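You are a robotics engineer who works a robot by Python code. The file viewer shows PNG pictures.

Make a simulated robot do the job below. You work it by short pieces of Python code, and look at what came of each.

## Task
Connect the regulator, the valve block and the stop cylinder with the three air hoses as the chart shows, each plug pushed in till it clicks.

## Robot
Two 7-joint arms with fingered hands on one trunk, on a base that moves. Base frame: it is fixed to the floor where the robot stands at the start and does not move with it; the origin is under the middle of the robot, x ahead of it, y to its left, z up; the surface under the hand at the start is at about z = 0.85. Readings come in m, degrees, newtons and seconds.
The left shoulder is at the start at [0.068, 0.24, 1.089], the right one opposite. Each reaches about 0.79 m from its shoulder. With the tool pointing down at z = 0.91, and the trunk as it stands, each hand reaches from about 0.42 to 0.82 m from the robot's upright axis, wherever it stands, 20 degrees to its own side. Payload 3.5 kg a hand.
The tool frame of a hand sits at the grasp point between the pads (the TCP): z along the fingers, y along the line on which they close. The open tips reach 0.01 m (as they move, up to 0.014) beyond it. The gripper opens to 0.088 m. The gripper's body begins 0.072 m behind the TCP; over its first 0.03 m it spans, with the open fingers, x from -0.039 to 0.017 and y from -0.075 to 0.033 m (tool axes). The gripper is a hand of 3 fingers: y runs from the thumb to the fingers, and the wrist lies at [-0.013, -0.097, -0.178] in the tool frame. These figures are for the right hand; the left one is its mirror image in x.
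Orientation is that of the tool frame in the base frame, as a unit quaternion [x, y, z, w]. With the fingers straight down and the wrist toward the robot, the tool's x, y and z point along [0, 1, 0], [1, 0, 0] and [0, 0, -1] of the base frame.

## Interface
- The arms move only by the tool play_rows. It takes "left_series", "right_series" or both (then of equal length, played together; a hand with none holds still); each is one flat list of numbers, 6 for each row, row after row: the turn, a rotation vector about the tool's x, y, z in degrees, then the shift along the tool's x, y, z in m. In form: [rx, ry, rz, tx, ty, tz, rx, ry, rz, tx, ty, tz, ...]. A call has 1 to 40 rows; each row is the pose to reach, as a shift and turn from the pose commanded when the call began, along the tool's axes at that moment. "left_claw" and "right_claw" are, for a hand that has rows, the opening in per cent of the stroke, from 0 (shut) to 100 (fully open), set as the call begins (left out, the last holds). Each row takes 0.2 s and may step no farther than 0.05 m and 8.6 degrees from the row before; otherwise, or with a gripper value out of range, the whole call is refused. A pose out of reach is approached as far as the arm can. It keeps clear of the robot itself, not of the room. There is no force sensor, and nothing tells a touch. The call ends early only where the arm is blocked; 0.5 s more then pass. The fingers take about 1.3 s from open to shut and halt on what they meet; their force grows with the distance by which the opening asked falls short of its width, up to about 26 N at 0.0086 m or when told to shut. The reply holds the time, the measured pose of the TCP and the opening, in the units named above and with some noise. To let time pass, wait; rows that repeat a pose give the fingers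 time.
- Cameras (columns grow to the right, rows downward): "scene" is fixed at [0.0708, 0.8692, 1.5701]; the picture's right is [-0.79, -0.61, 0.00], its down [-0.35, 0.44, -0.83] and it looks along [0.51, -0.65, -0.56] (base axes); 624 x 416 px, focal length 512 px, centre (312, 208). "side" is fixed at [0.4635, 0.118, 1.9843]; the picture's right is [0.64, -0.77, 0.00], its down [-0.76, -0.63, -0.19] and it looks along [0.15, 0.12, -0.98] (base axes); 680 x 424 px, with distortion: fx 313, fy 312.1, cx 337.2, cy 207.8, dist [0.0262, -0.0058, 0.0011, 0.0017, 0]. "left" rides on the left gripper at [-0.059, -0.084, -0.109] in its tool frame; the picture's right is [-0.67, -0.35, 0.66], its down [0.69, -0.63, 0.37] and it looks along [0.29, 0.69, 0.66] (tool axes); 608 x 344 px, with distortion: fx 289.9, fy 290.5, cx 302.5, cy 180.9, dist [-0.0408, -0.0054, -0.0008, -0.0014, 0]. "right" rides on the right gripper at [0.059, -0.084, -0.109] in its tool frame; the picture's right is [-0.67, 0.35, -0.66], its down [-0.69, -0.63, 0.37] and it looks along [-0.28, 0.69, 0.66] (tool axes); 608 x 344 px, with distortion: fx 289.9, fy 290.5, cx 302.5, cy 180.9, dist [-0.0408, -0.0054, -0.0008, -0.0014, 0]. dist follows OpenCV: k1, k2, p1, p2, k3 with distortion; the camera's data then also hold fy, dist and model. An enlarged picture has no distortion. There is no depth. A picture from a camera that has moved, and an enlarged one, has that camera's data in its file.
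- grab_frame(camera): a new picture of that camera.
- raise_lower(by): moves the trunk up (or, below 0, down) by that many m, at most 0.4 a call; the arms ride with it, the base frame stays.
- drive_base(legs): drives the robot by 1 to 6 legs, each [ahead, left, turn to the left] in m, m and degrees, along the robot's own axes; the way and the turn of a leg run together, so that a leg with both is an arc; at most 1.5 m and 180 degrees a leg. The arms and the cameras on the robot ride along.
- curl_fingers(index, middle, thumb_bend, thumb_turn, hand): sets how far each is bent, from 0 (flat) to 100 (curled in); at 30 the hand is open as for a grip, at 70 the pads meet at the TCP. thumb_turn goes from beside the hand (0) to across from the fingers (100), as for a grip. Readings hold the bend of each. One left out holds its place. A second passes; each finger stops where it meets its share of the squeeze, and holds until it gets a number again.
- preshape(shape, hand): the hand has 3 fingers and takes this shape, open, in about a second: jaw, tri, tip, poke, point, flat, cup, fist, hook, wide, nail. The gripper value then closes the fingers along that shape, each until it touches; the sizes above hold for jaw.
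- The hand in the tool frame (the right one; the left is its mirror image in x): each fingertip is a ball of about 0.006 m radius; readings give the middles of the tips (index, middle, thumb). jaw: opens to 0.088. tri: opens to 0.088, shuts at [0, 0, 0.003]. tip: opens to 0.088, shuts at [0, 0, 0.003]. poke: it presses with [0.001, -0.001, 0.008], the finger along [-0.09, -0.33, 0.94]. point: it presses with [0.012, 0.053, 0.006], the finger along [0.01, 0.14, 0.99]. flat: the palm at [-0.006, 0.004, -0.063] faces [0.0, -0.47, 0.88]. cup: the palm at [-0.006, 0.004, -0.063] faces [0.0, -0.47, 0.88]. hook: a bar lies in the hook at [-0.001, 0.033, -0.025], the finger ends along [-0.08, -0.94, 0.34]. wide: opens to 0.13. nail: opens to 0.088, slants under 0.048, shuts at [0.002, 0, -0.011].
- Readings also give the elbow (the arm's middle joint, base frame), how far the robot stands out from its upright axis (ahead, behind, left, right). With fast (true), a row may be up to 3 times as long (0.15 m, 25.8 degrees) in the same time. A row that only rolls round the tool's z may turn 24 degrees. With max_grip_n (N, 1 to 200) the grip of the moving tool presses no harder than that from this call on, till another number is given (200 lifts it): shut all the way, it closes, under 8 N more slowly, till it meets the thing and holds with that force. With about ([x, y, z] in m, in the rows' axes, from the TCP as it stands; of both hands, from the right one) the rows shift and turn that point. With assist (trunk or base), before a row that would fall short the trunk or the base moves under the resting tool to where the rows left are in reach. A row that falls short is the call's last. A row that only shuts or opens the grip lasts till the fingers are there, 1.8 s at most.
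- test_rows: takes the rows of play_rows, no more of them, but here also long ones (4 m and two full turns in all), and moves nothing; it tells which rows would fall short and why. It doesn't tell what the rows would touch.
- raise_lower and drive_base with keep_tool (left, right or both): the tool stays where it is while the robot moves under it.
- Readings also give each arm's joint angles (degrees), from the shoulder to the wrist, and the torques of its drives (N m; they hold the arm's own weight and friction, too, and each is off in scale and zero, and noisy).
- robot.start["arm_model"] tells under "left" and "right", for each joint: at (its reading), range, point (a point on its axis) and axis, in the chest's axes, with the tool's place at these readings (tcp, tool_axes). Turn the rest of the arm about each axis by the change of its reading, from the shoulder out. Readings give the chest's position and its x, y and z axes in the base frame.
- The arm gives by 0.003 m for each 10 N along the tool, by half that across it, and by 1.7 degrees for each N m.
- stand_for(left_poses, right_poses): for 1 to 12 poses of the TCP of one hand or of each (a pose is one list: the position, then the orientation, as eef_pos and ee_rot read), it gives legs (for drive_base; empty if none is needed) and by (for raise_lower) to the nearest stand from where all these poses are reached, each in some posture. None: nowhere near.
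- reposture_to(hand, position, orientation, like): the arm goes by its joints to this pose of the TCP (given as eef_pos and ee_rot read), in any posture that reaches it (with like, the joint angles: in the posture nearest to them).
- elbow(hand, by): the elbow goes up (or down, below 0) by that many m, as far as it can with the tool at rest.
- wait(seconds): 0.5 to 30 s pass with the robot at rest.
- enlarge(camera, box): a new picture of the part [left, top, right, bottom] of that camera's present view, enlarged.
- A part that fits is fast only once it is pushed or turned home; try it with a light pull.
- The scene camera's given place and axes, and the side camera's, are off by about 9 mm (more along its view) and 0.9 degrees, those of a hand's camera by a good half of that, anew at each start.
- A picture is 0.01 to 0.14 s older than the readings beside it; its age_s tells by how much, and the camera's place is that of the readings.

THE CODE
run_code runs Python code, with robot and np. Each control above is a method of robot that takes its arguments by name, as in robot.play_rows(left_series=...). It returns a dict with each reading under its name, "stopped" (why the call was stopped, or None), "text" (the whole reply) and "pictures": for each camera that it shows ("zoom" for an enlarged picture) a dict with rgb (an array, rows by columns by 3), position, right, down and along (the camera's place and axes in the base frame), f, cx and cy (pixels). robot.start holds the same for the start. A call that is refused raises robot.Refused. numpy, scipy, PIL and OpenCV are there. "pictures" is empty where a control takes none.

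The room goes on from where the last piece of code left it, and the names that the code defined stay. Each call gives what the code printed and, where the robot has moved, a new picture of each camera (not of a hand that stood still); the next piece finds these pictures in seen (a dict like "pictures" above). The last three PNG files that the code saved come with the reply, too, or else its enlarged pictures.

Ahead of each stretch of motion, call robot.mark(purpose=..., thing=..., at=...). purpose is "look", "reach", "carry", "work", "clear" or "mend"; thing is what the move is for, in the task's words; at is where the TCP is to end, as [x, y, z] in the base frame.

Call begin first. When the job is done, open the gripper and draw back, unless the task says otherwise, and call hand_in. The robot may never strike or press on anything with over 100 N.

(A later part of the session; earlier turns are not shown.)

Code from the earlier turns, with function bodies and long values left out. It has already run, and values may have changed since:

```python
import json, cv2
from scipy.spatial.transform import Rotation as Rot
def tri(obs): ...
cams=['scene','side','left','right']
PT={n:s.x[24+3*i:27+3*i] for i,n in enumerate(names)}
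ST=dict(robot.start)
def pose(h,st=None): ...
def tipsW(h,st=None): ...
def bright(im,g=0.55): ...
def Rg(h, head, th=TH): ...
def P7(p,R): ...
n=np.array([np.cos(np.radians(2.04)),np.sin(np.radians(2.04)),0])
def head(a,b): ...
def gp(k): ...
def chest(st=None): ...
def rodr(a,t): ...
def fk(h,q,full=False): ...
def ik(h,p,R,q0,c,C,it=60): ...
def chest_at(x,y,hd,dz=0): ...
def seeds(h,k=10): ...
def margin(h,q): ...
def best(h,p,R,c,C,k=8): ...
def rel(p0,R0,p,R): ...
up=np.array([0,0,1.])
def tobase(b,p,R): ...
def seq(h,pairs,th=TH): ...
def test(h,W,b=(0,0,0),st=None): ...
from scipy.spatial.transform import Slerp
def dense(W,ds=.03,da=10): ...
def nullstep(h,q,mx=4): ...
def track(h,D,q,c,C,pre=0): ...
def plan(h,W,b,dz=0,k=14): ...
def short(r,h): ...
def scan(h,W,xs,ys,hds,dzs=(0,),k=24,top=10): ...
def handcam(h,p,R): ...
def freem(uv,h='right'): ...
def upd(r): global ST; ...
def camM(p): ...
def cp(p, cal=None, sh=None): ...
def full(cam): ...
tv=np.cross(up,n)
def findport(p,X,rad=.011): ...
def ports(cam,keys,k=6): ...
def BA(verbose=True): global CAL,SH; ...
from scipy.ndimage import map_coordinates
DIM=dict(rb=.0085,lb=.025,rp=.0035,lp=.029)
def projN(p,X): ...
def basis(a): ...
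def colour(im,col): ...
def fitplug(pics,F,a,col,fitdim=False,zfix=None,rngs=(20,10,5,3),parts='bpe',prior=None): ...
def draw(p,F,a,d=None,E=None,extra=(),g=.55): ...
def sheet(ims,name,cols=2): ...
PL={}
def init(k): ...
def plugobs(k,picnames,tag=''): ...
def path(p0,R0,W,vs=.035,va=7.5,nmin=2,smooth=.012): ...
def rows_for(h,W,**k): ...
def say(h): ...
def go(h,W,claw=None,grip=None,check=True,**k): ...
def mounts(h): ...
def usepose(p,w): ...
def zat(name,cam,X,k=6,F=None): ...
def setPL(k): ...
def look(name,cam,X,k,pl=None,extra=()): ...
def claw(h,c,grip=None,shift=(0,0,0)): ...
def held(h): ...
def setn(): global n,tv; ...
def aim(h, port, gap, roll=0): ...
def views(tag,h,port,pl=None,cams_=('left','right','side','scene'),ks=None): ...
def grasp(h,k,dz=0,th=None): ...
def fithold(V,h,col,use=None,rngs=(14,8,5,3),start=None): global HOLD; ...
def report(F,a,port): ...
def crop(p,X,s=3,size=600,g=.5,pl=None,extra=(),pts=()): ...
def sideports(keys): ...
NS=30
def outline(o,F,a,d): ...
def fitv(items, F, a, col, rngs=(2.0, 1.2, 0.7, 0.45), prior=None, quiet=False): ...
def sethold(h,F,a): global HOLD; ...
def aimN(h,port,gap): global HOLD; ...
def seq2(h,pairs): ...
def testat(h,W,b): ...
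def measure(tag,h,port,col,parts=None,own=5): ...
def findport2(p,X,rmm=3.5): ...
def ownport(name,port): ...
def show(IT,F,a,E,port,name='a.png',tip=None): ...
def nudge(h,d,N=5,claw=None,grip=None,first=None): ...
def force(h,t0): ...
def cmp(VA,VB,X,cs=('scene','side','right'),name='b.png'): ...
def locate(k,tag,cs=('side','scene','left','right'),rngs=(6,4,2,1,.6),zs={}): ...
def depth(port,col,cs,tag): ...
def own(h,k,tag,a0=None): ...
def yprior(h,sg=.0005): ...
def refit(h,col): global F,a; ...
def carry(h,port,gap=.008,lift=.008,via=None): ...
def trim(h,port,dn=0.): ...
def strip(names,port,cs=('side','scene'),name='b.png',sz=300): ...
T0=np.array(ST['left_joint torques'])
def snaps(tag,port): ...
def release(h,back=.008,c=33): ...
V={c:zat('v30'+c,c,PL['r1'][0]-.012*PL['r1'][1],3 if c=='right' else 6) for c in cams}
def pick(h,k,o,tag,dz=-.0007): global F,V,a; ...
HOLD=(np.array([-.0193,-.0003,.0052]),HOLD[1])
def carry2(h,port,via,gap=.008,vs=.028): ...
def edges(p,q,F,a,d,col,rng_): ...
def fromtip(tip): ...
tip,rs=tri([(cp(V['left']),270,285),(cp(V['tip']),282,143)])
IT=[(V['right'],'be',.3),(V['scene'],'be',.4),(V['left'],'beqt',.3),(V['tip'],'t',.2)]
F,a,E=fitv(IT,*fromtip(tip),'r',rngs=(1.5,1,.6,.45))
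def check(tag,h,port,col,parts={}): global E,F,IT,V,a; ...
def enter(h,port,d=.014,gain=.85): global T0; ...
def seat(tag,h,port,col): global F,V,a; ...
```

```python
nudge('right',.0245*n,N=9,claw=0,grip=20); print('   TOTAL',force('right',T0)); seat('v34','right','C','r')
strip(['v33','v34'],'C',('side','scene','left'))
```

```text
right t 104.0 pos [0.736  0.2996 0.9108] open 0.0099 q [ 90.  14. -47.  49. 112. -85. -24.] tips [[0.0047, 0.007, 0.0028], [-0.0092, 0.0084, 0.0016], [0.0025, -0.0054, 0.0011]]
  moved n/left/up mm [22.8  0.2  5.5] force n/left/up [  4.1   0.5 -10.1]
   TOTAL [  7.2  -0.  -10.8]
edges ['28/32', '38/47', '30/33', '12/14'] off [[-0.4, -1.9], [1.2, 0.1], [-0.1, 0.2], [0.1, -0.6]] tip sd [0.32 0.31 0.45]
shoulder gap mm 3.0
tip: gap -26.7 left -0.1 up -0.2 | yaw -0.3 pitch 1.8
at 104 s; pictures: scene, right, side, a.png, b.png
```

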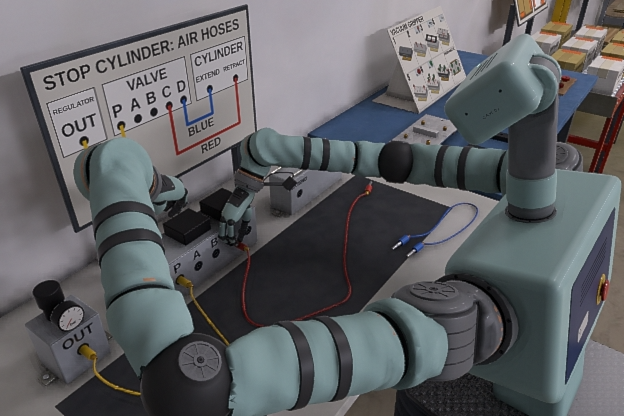

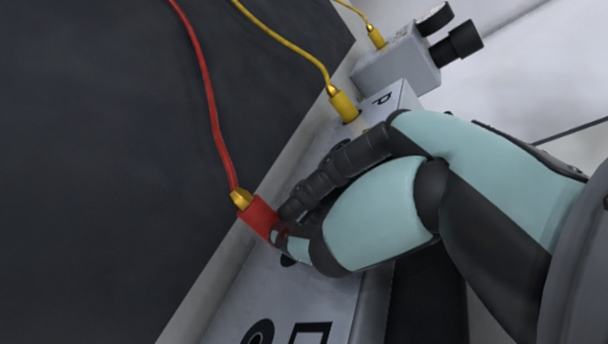

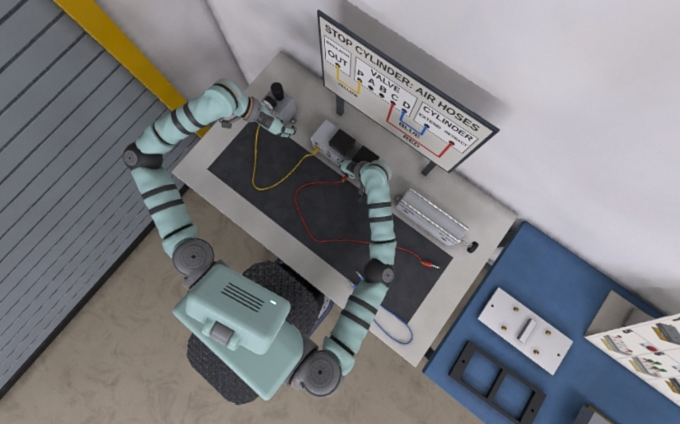

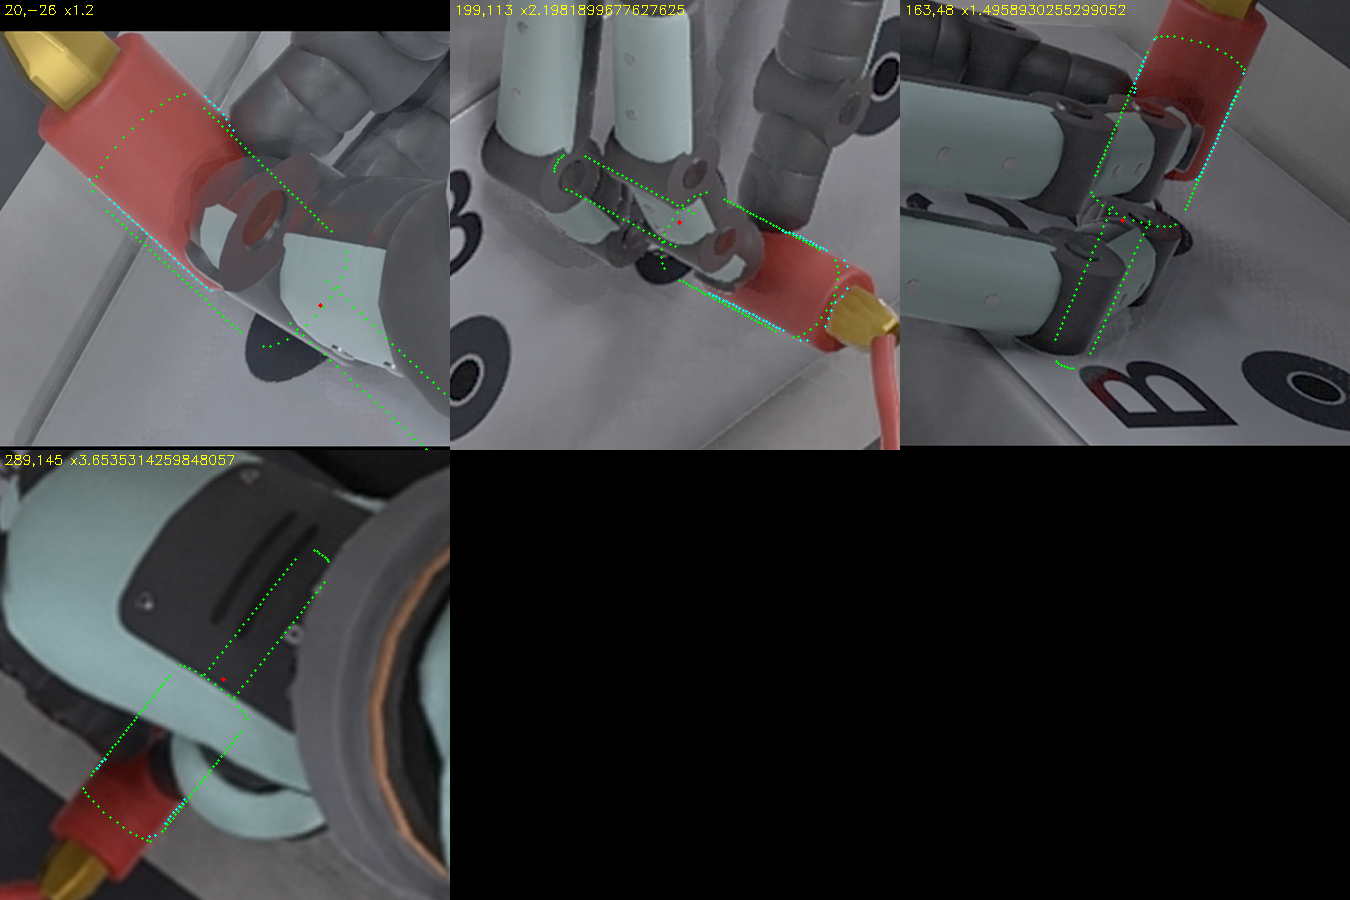

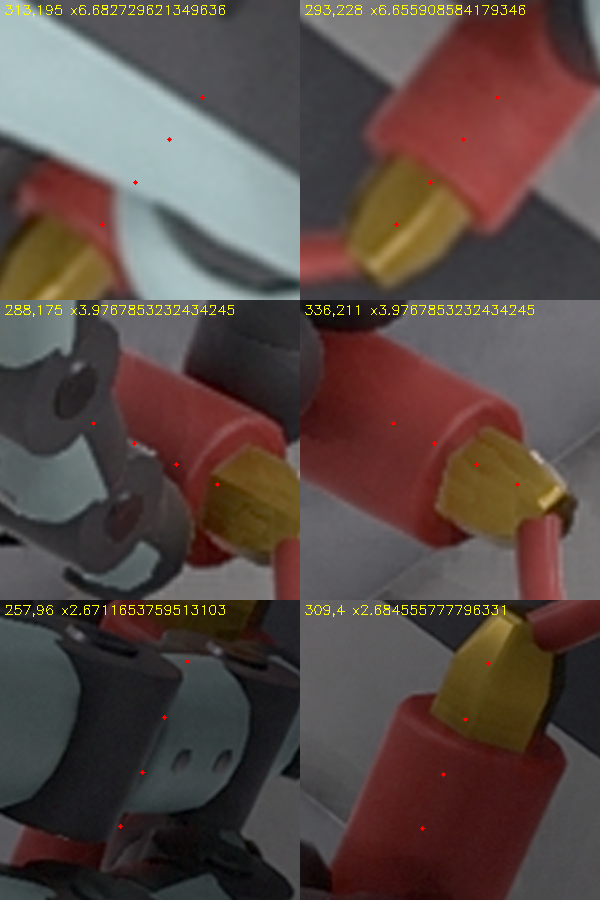

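```python
def relrows(h,ds,claw=None,grip=None):
    p,R=pose(h); rows=[]
    for d in ds: rows+=[0,0,0]+list(map(float,R.inv().apply(1e-3*(d[0]*n+d[1]*tv+d[2]*up))))
    A={h+'_series':rows}
    if claw is not None: A[h+'_claw']=claw
    if grip is not None: A['max_grip_n']=grip
    upd(robot.play_rows(**A)); say(h)
robot.mark(purpose='mend',thing='red hose plug in port C, grip slipped',at=list(map(float,PT['C']-.0367*n+.003*up)))
relrows('right',[(-2,0,1),(-3,0,1),(-4,0,0),(-9,0,-1),(-16,0,-2),(-21,0,-2),(-23.4,0,-2)],claw=28)
def rimview(tag,h,port,col,g0):
    global V,F,a
    o='right' if h=='left' else 'left'
    ports(o,[k for k in 'ABCDER' if k!=port]); BA(0)
    X=PT[port]-(g0+.02)*n; V={c:zat(tag+c,c,X,4 if c==h else 6) for c in cams}
    IT=[(V[c],'be',.4) for c in(o,'scene','side') if V[c] is not None]
    pr=lambda FF,aa:np.array([(FF-PT[port])@tv/.0007,(FF-PT[port])[2]/.0007,aa@tv/.02,aa[2]/.02])
    F,a,E=fitv(IT,PT[port]-g0*n,n,col,rngs=(4,2.5,1.2,.7),prior=pr); print('gap %.1f'%((PT[port]-F)@n*1e3)); report(F,a,port)
    # the same plug as the hand's own camera sees it gives the hand's place relative to it
    p=V[h]; usepose(p,1); p['shot']=None
    F1,a1,E1=fitv([(p,'be',.01)],F,a,col,rngs=(4,2.5,1.2,.6),prior=lambda FF,aa:np.r_[(FF-F)/.0012,(aa-a)/.01])
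    print('own-camera shift',np.round([(F1-F)@n*1e3,(F1-F)@tv*1e3,(F1-F)[2]*1e3],1))
    for nm,FF in(('reading',F),('own cam',F1)):
        rim=FF-DIM['lb']*a; print(nm,[np.round([(t-rim)@n*1e3,(t-rim)@tv*1e3,(t-rim)[2]*1e3],1).tolist() for t in tipsW(h)])
    sheet([draw(V[c],*((F1,a1) if c==h else(F,a)),extra=tipsW(h)) for c in cams if V[c] is not None],'a.png')
rimview('v35','right','C','r',.0105)
```

```text
right t 105.9 pos [0.7148 0.298  0.9045] open 0.0247 q [ 87.  18. -48.  60. 109. -84. -17.] tips [[0.0052, 0.0179, 0.0035], [-0.0094, 0.0178, 0.0032], [-0.0003, -0.0189, 0.0017]]
A 2.5 0.011; B 2.7 0.011; D none; E 2.2 0.0109; R none; 
edges ['9/9', '29/29', '2/2'] off [[-0.0, 0.0], [0.1, 0.2], [0.0, -0.1]] tip sd [0.35 0.68 0.71]
gap 11.0
tip: gap -18.7 left -0.1 up 0.0 | yaw -0.6 pitch 0.8
edges ['22/24'] off [[0.0, 0.0]] tip sd [0.48 0.77 0.85]
own-camera shift [ 1.8 -0.4  0.9]
reading [[-3.6, 17.9, 1.8], [10.9, 17.5, 3.2], [1.0, -19.0, 3.9]]
own cam [[-5.4, 18.3, 0.9], [9.1, 17.9, 2.2], [-0.8, -18.6, 2.9]]
at 106 s; pictures: scene, right, side, a.png
```

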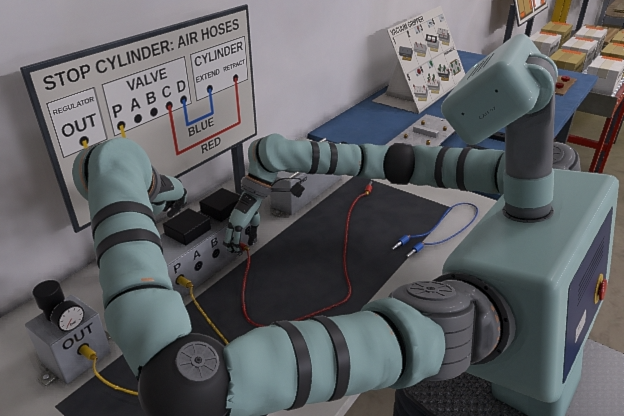

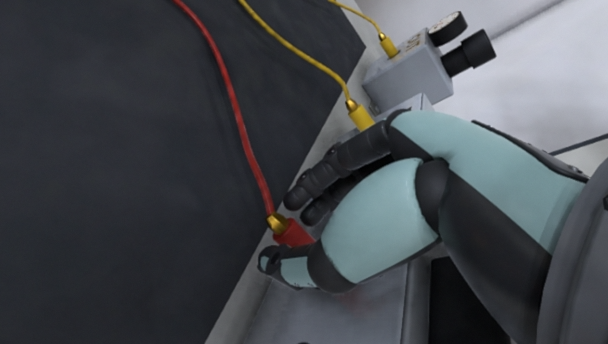

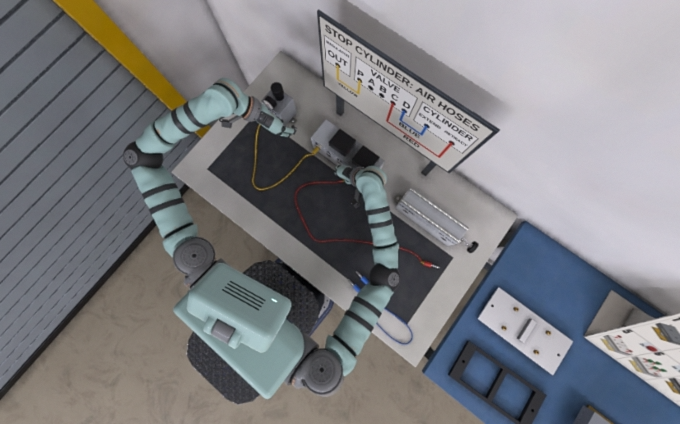

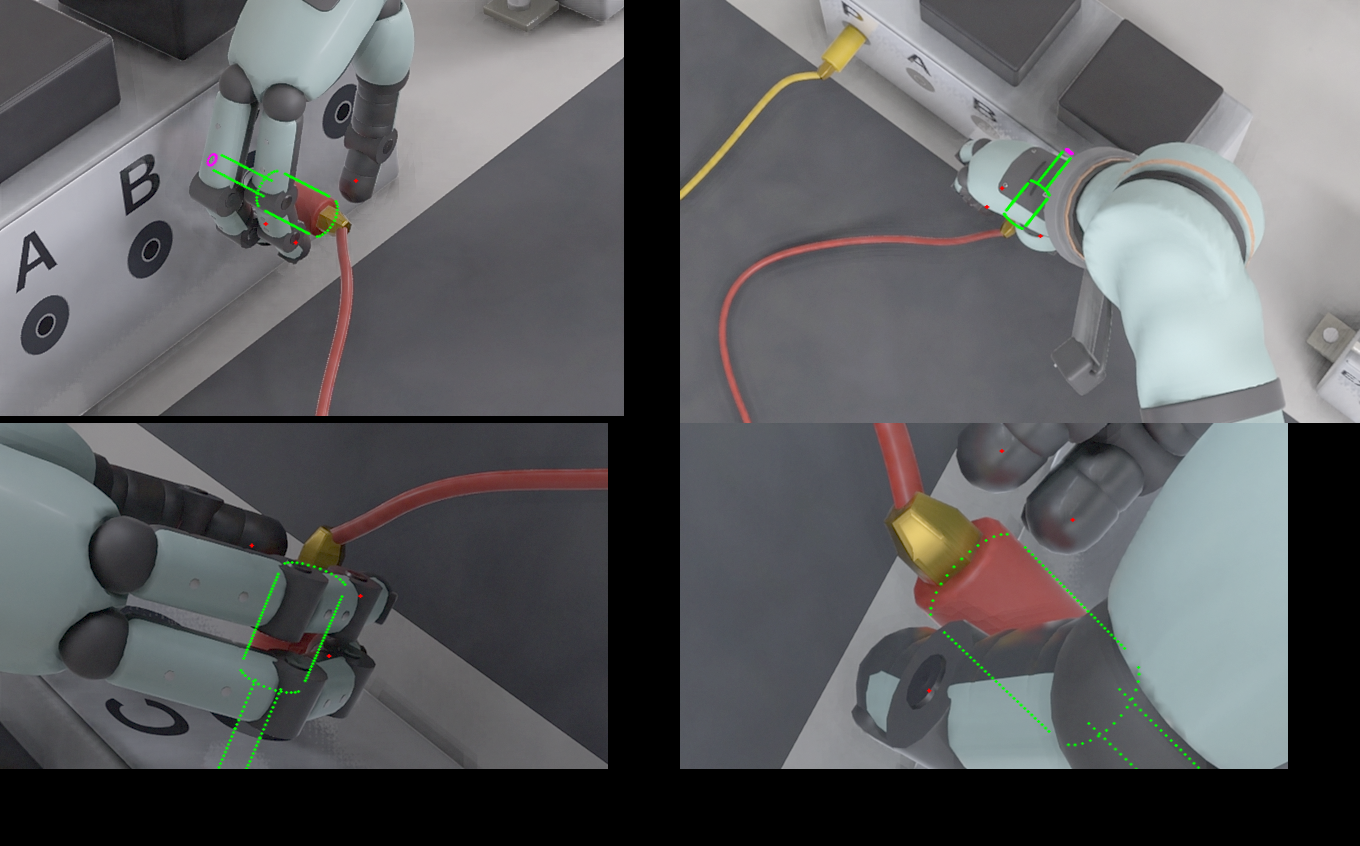

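```python
relrows('right',[(-2,0,-2)]*2+[(-2,0,-2)]*4,claw=0,grip=14)
T0=np.array(ST['right_joint torques'])
V={c:zat('v36'+c,c,PT['C']-.03*n,4 if c=='right' else 6) for c in cams}
sheet([crop(V[c],PT['C']-.033*n,dict(right=1.3,left=2,scene=3,side=5)[c],size=450,extra=tipsW('right')+[PT['C']-.0362*n]) for c in cams],'a.png',4)
```

```text
right t 107.6 pos [0.7121 0.2975 0.9015] open 0.0111 q [ 86.  18. -49.  61. 109. -84. -16.] tips [[0.0052, 0.0078, 0.0033], [-0.0089, 0.0117, 0.0026], [0.0018, -0.0103, 0.0015]]
at 108 s; pictures: scene, right, side, a.png
```

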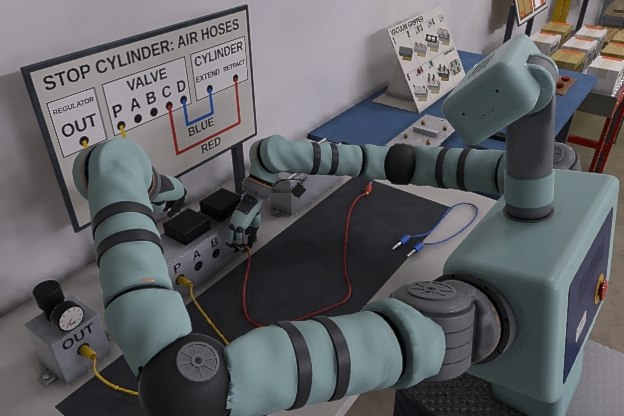

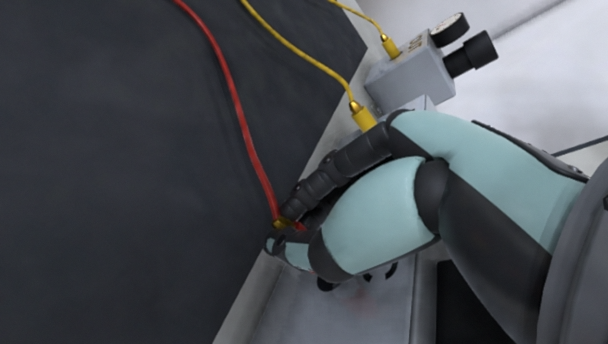

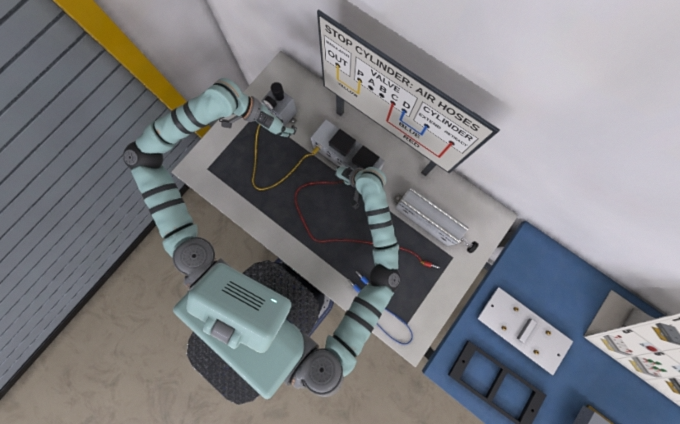

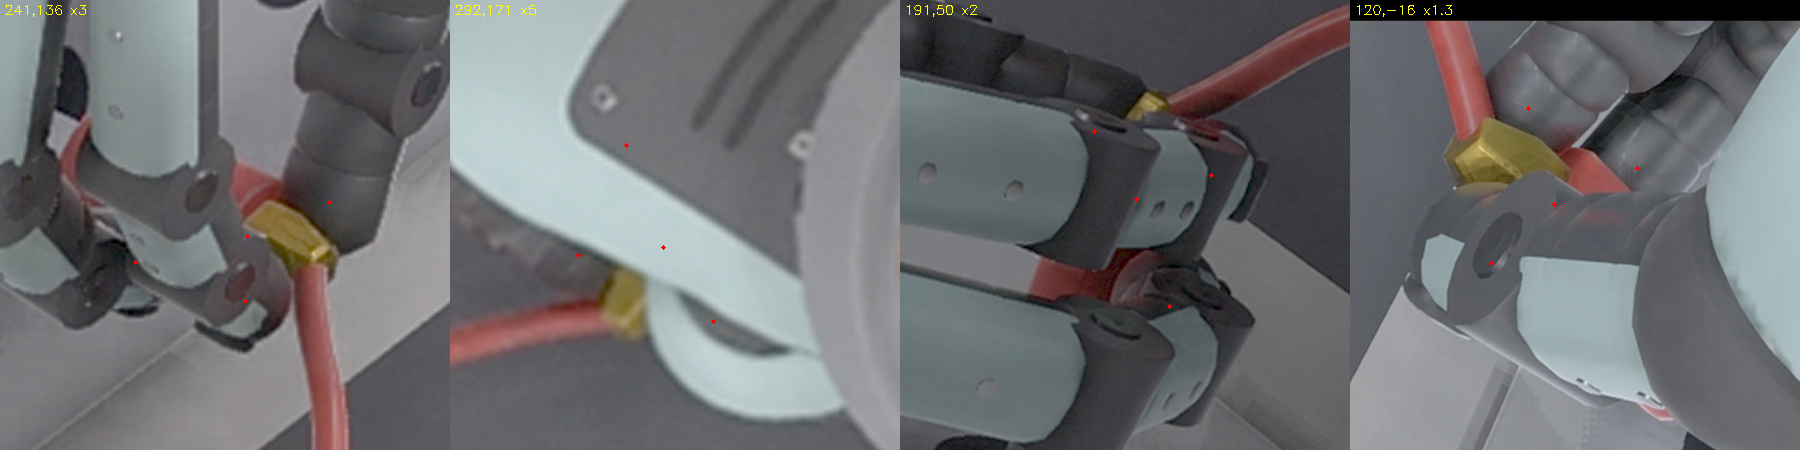

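```python
robot.mark(purpose='work',thing='red hose plug into valve port C',at=list(map(float,PT['C']-.025*n+.002*up)))
for i,(d,N) in enumerate(((.011,4),(.006,2),(.005,2))):
    nudge('right',d*n,N=N); f=force('right',T0); print('   TOTAL',f); snaps(f'v37{i}','C')
    if f[0]>26 or abs(f[2])>7: break
strip(['v36']+[f'v37{j}' for j in range(i+1)],'C',('side','scene','left'))
```

```text
right t 108.8 pos [0.7201 0.2988 0.901 ] open 0.0088 q [ 87.  16. -48.  56. 110. -84. -19.] tips [[0.0056, 0.0071, 0.003], [-0.0089, 0.0117, 0.0026], [0.005, -0.0087, 0.0023]]
  moved n/left/up mm [ 8.   1.  -0.5] force n/left/up [11.5  1.8 -1.2]
   TOTAL [11.5  1.8 -1.2]
right t 109.5 pos [0.7265 0.2993 0.9029] open 0.0092 q [ 88.  16. -47.  54. 110. -84. -21.] tips [[0.0056, 0.0071, 0.003], [-0.0089, 0.0117, 0.0026], [0.0041, -0.0085, 0.001]]
  moved n/left/up mm [6.4 0.2 1.9] force n/left/up [-0.4  0.1  0.4]
   TOTAL [11.1  1.7 -0.9]
right t 110.4 pos [0.7288 0.3001 0.9037] open 0.0092 q [ 89.  15. -47.  51. 111. -85. -23.] tips [[0.0056, 0.0071, 0.003], [-0.0092, 0.0102, 0.0028], [0.0061, -0.0098, 0.001]]
  moved n/left/up mm [2.3 0.7 0.8] force n/left/up [13.9  3.3 -1.7]
   TOTAL [25.1  4.8 -2.6]
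at 110 s; pictures: scene, right, side, b.png
```

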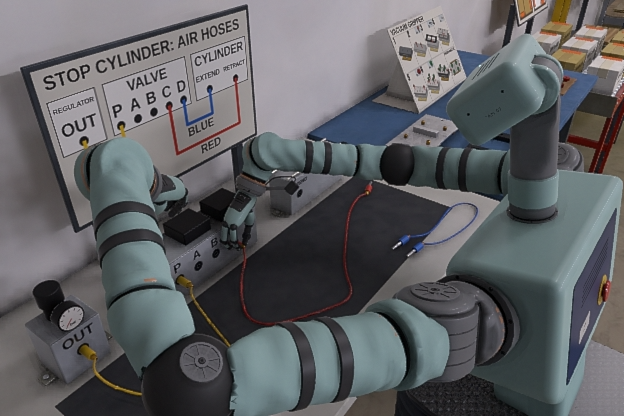

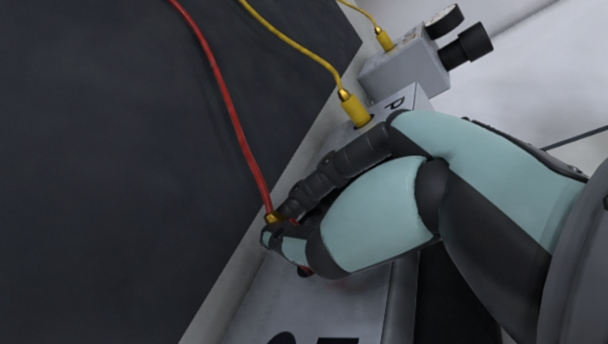

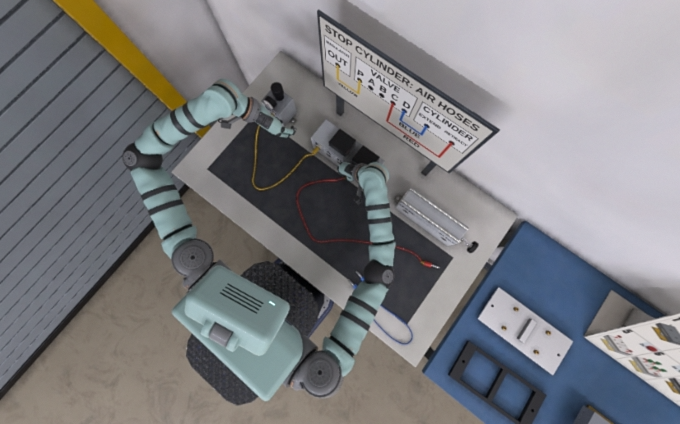

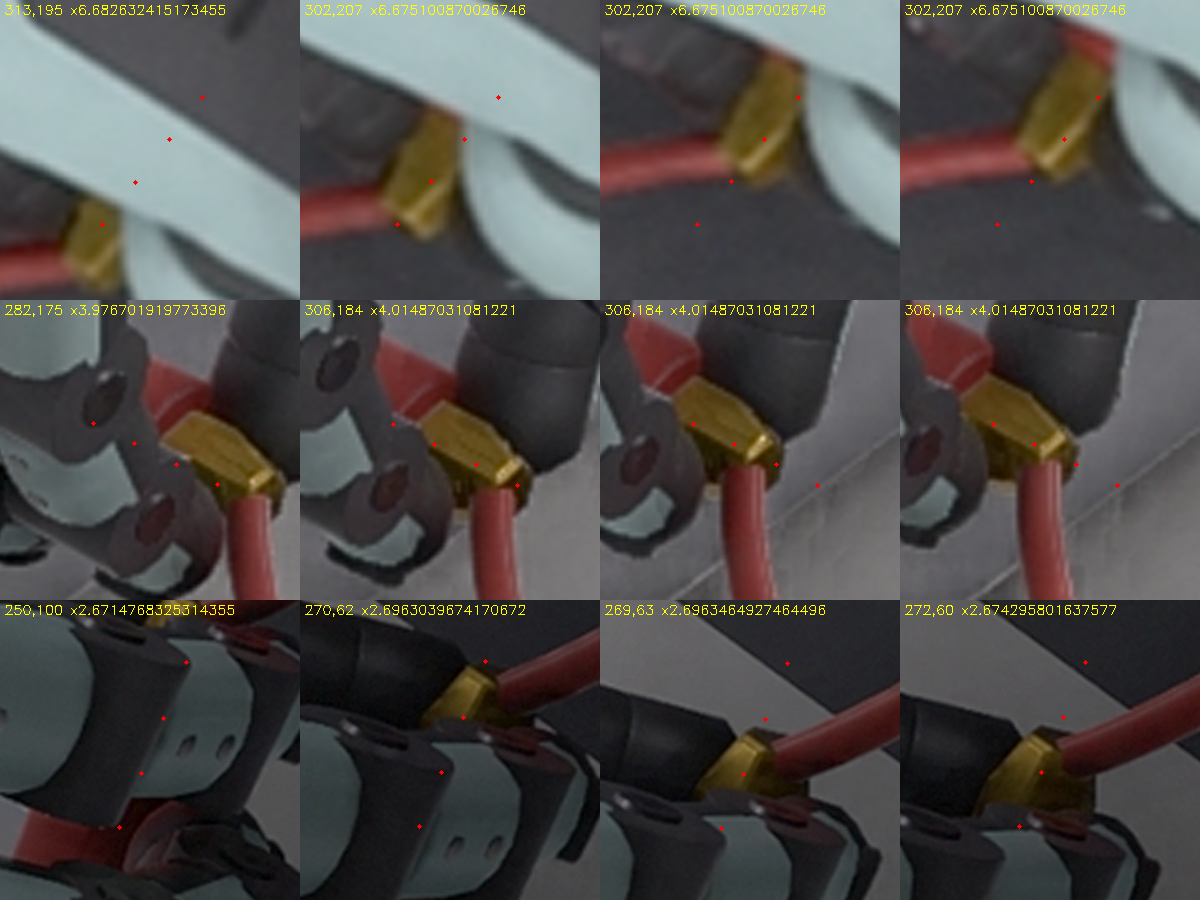

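```python
relrows('right',[(-5,0,0),(-10,-.5,0),(-14,-1,0),(-17,-1,0)]); print('   TOTAL',force('right',T0)); snaps('v38','C')
strip(['v371','v372','v38'],'C',('side','scene','left'))
```

```text
right t 111.6 pos [0.7213 0.2977 0.9022] open 0.0087 q [ 87.  18. -48.  59. 109. -84. -18.] tips [[0.0037, 0.0054, 0.0024], [-0.0096, 0.012, 0.0031], [0.0004, -0.008, 0.0011]]
   TOTAL [-16.2  -4.   -0.6]
at 112 s; pictures: scene, right, left, side, b.png
```

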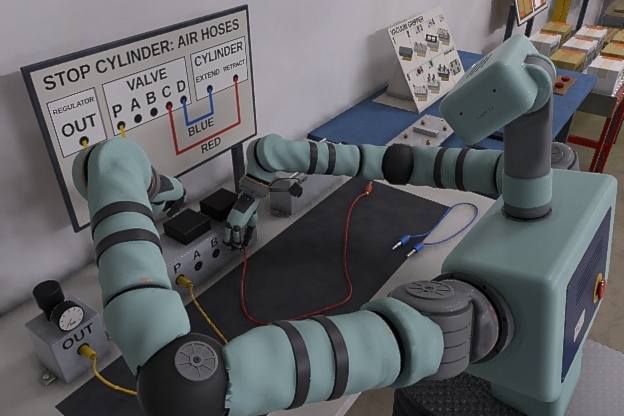

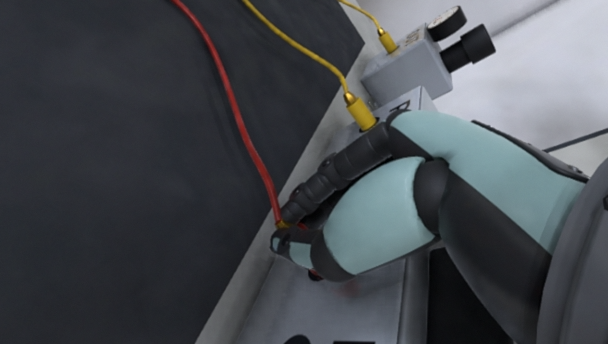

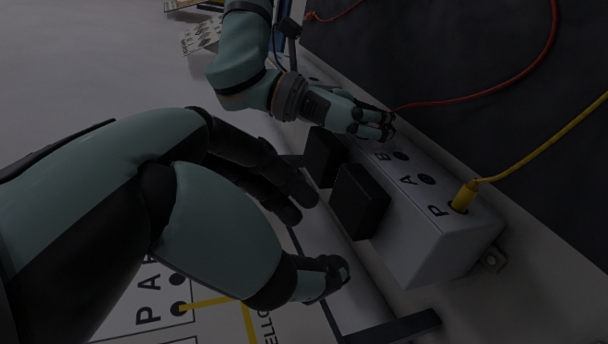

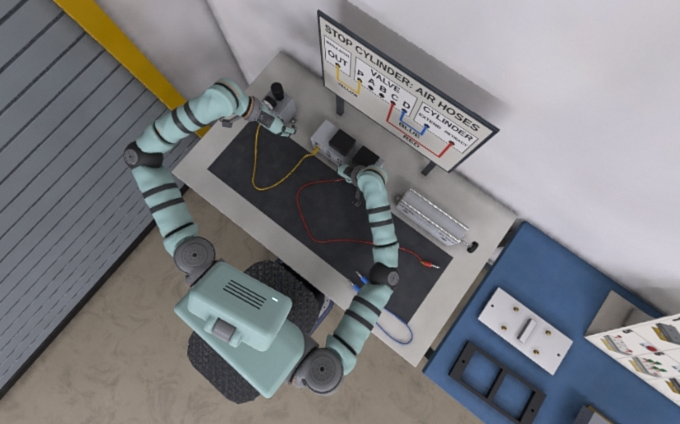

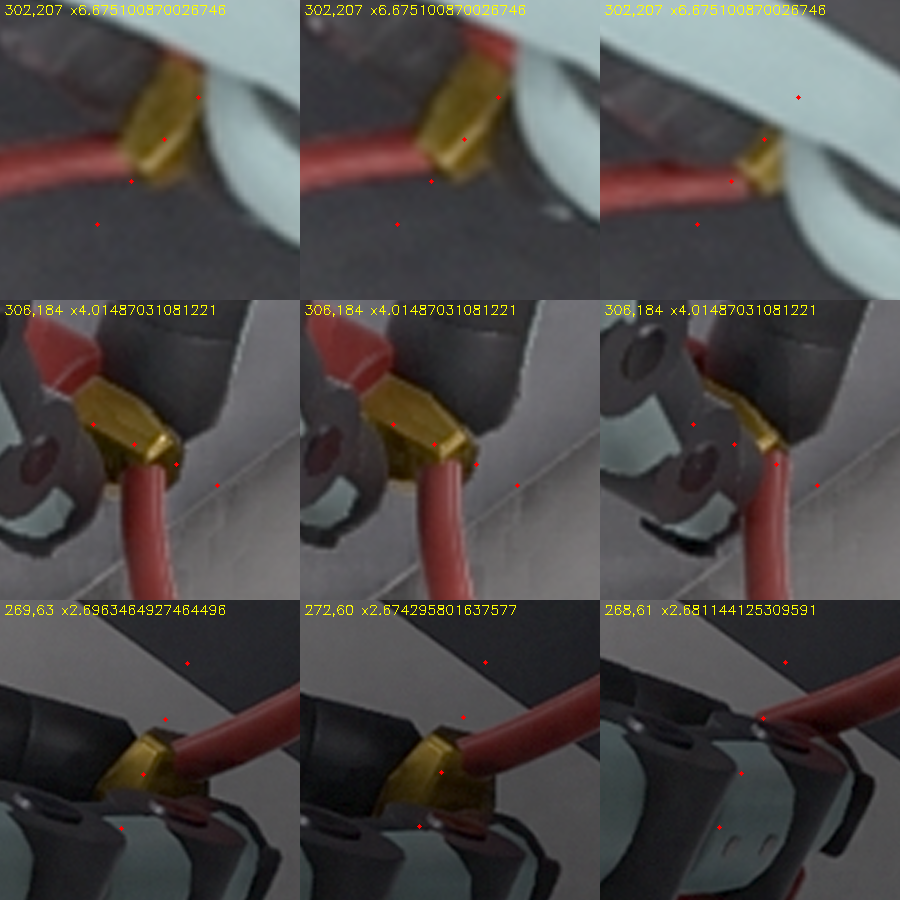

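```python
robot.mark(purpose='clear',thing='red hose plug in port C',at=list(map(float,pose('right')[0]-.03*n+.04*up)))
relrows('right',[(4,1,0),(5,1,0),(5,1,0),(4,1,0)],claw=33)
locate('r2','w5',('side','scene','left'),rngs=(8,5,3,1.5,.6))
```

```text
right t 112.7 pos [0.7213 0.2991 0.9011] open 0.0291 q [ 87.  17. -48.  57. 109. -84. -19.] tips [[0.0052, 0.0211, 0.0037], [-0.0084, 0.0204, 0.0034], [0.0002, -0.022, 0.0035]]
edges ['133/141', '126/132', '117/131'] off [[-0.4, 0.6], [0.3, -0.3], [0.2, 0.6]] tip sd [0.33 0.51 0.43]
r2 [ 0.6758 -0.1301  0.8565] [ 0.4809  0.0017 -0.797 ] head -67.17395082484357
at 113 s; pictures: scene, right, side, a.png
```

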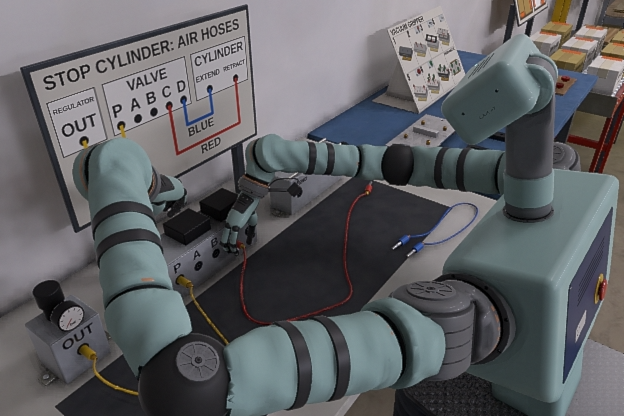

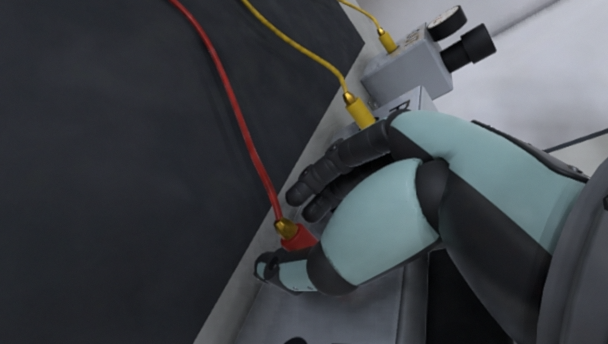

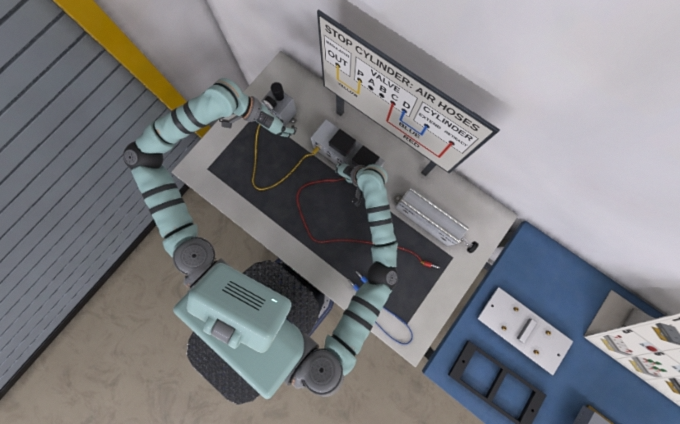

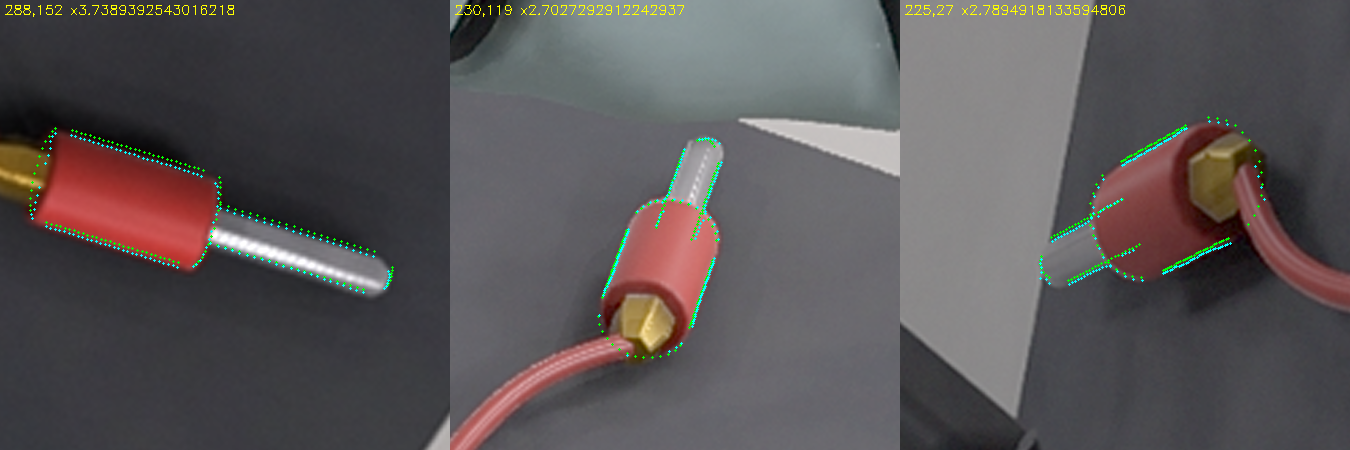

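```python
PL['r2']=(np.array([.6753,-.1301,.8573]),PL['r2'][1]); TH=6
pg,Rgp=grasp('right','r2'); p0,R0=pose('right'); mid=Slerp([0,1],Rot.concatenate([R0,Rgp]))
robot.mark(purpose='reach',thing='second red hose plug',at=list(map(float,pg)))
r=go('right',[(p0-.006*n+.028*up,R0),(p0-.05*n+.04*up-.04*tv,mid(.1)),(pg+[-.005,.04,.06],mid(.92)),(pg+.022*up,Rgp)],vs=.035)
depth('C','r',('left','side','scene'),'dC')
o=own('right','r2','o3')
```

```text
right t 117.0 pos [ 0.6702 -0.1129  0.8833] open 0.0294 q [ 49.  83. -37. 113.  85. -65.  40.] tips [[0.0052, 0.0211, 0.0037], [-0.0084, 0.0204, 0.0034], [0.0002, -0.022, 0.0035]]
  err mm [ 2.2708 -0.3121  1.    ] deg [-0.1854 -0.0686 -0.0476] 16 rows
P none; A 2.1 0.0109; B 1.8 0.0109; D 1.2 0.0109; 
edges ['71/71', '78/88', '78/79'] off [[-0.1, -0.2], [-0.4, -0.1], [-0.1, 0.0]] tip sd [0.22 0.32 0.37]
C shoulder gap mm 0.3 yaw -0.3 pitch 0.7
edges ['50/52'] off [[-0.0, 0.0]] tip sd [0.32 0.14 0.33]
own [ 0.6766 -0.1301  0.856 ] [ 1.2848  0.021  -1.313 ] -67.53933653634027
at 117 s; pictures: scene, right, side, d_C.png, a.png
```

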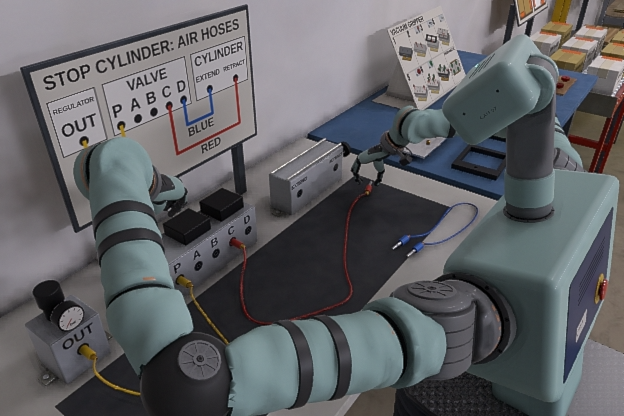

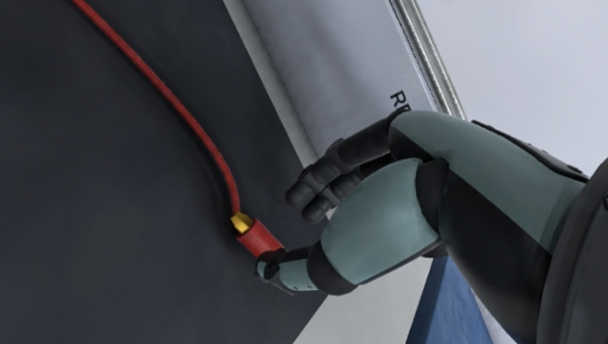

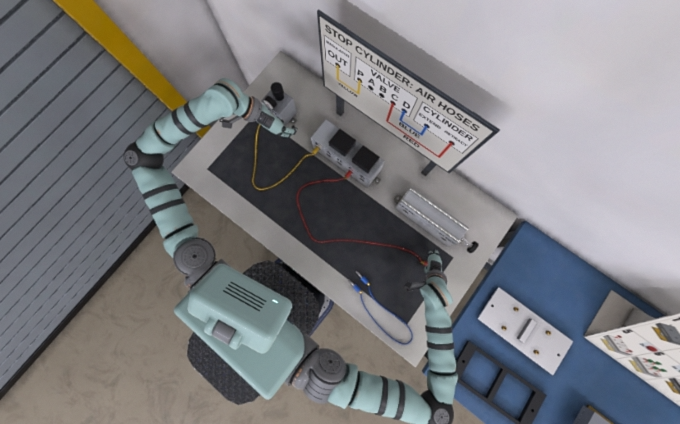

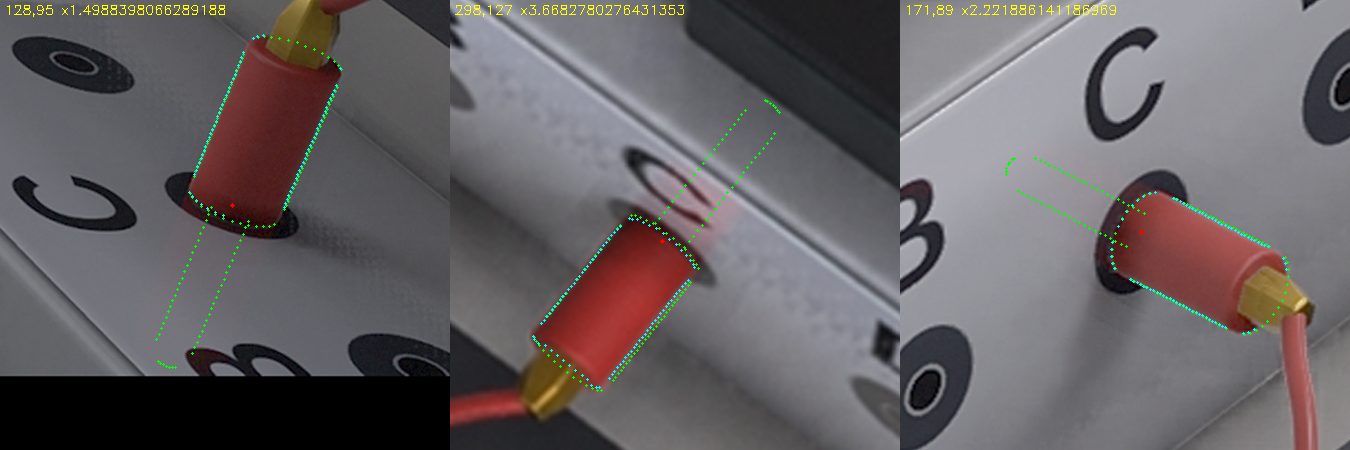

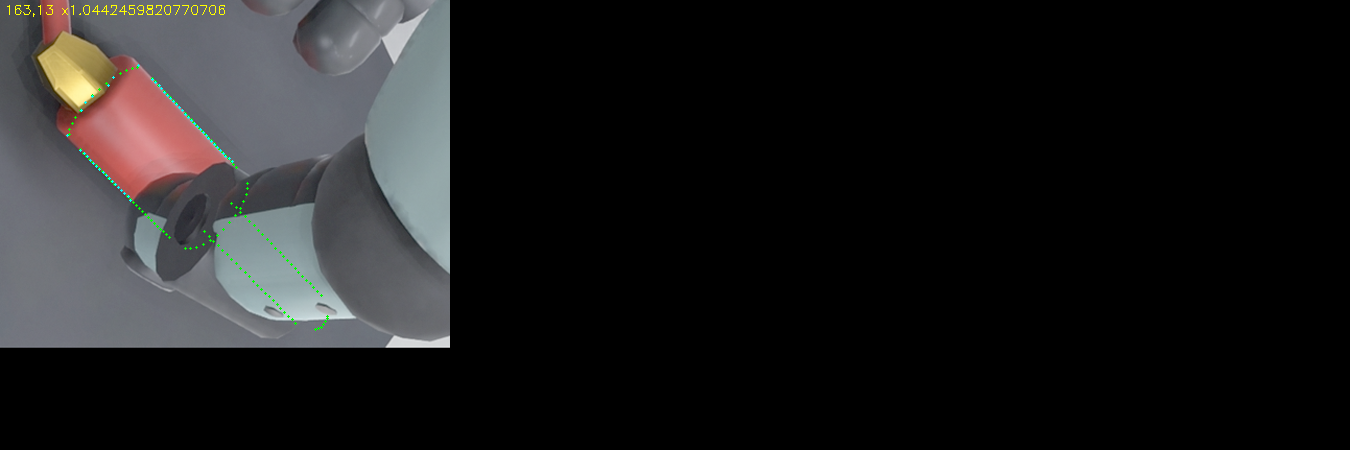

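```python
_edges=edges
def edges(p,q,F,a,d,col,rng_):
    out=_edges(p,q,F,a,d,col,rng_); A,B=projN(q,[F-(d['lb']+.001)*a,F-(d['lb']+.008)*a]); k=q['f']/np.linalg.norm(q['position']-F+d['lb']*a)
    u=projN(q,outline(q['position'],F,a,d)[0]); keep=[]
    for e in out:
        if e[3]=='e' and e[0]>=2*NS+48+14:
            w=u[e[0]]; t=np.clip((w-A)@(B-A)/((B-A)@(B-A)),0,1)
            if np.linalg.norm(w-A-t*(B-A))<.0058*k: continue
        keep.append(e)
    return keep
o=own('right','r2','o3')
```

```text
edges ['56/56'] off [[-0.0, 0.0]] tip sd [0.27 0.15 0.31]
own [ 0.6755 -0.1274  0.8559] [ 0.2061  2.7124 -1.3991] -67.59710377837848
at 117 s; pictures: a.png
```

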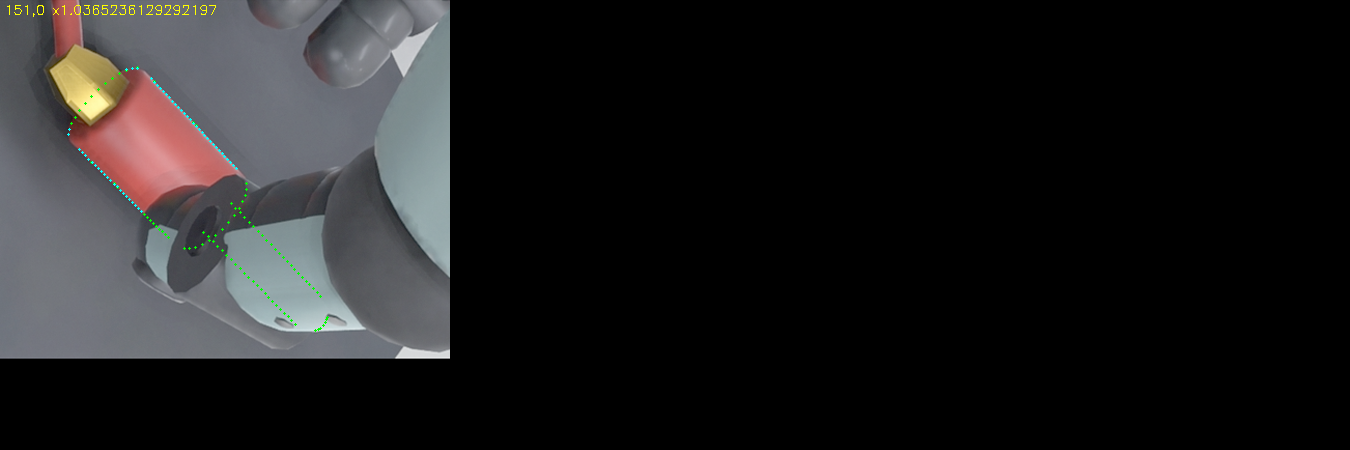

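```python
pick('right','r2',o,'g4',dz=-.0018)
IT=[(V['right'],'be',.8),(V['scene'],'bepqt',.4),(V['left'],'be',.6)]
F,a,E=fitv(IT,*PL['r2'],'r',rngs=(4,3,2,1,.6)); print(F); sethold('right',F,a); print(HOLD)
sheet([crop(V[c],F-.015*a,dict(scene=4,left=4,right=1.5)[c],pl=(F,a),extra=tipsW('right'),g=.45) for c in('scene','left','right')],'a.png',3)
```

```text
right t 118.1 pos [ 0.6677 -0.1095  0.8598] open 0.0302 q [ 46.  81. -38. 113.  80. -63.  41.] tips [[0.0052, 0.0211, 0.0037], [-0.0084, 0.0204, 0.0034], [0.0004, -0.0207, 0.0028]]
  err mm [-0.5648  0.3216  1.9495] deg [ 0.2004  0.0651 -0.1006] 4 rows
  force [-2.8  0.7 -7.2]
right t 118.8 pos [ 0.6673 -0.1082  0.8622] open 0.0128 q [ 46.  81. -38. 113.  80. -63.  41.] tips [[0.0041, 0.0169, 0.0041], [-0.0088, 0.0129, 0.0039], [-0.0003, -0.0147, 0.0027]]
  force [-8.4 -1.3 -8.9]
edges ['22/22'] off [[0.0, -0.0]] tip sd [1.06 0.39 1.09]
(array([-0.0209, -0.0001,  0.0068]), array([-0.9952, -0.0008,  0.0981]))
edges ['23/23', '104/119', '61/63'] off [[0.0, -0.1], [0.2, 0.2], [-0.2, 0.3]] tip sd [0.4  0.64 0.51]
[ 0.6748 -0.128   0.8581]
(array([-0.0207, -0.0006,  0.0061]), array([-0.9962,  0.0014,  0.0872]))
at 119 s; pictures: scene, right, side, a.png
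```

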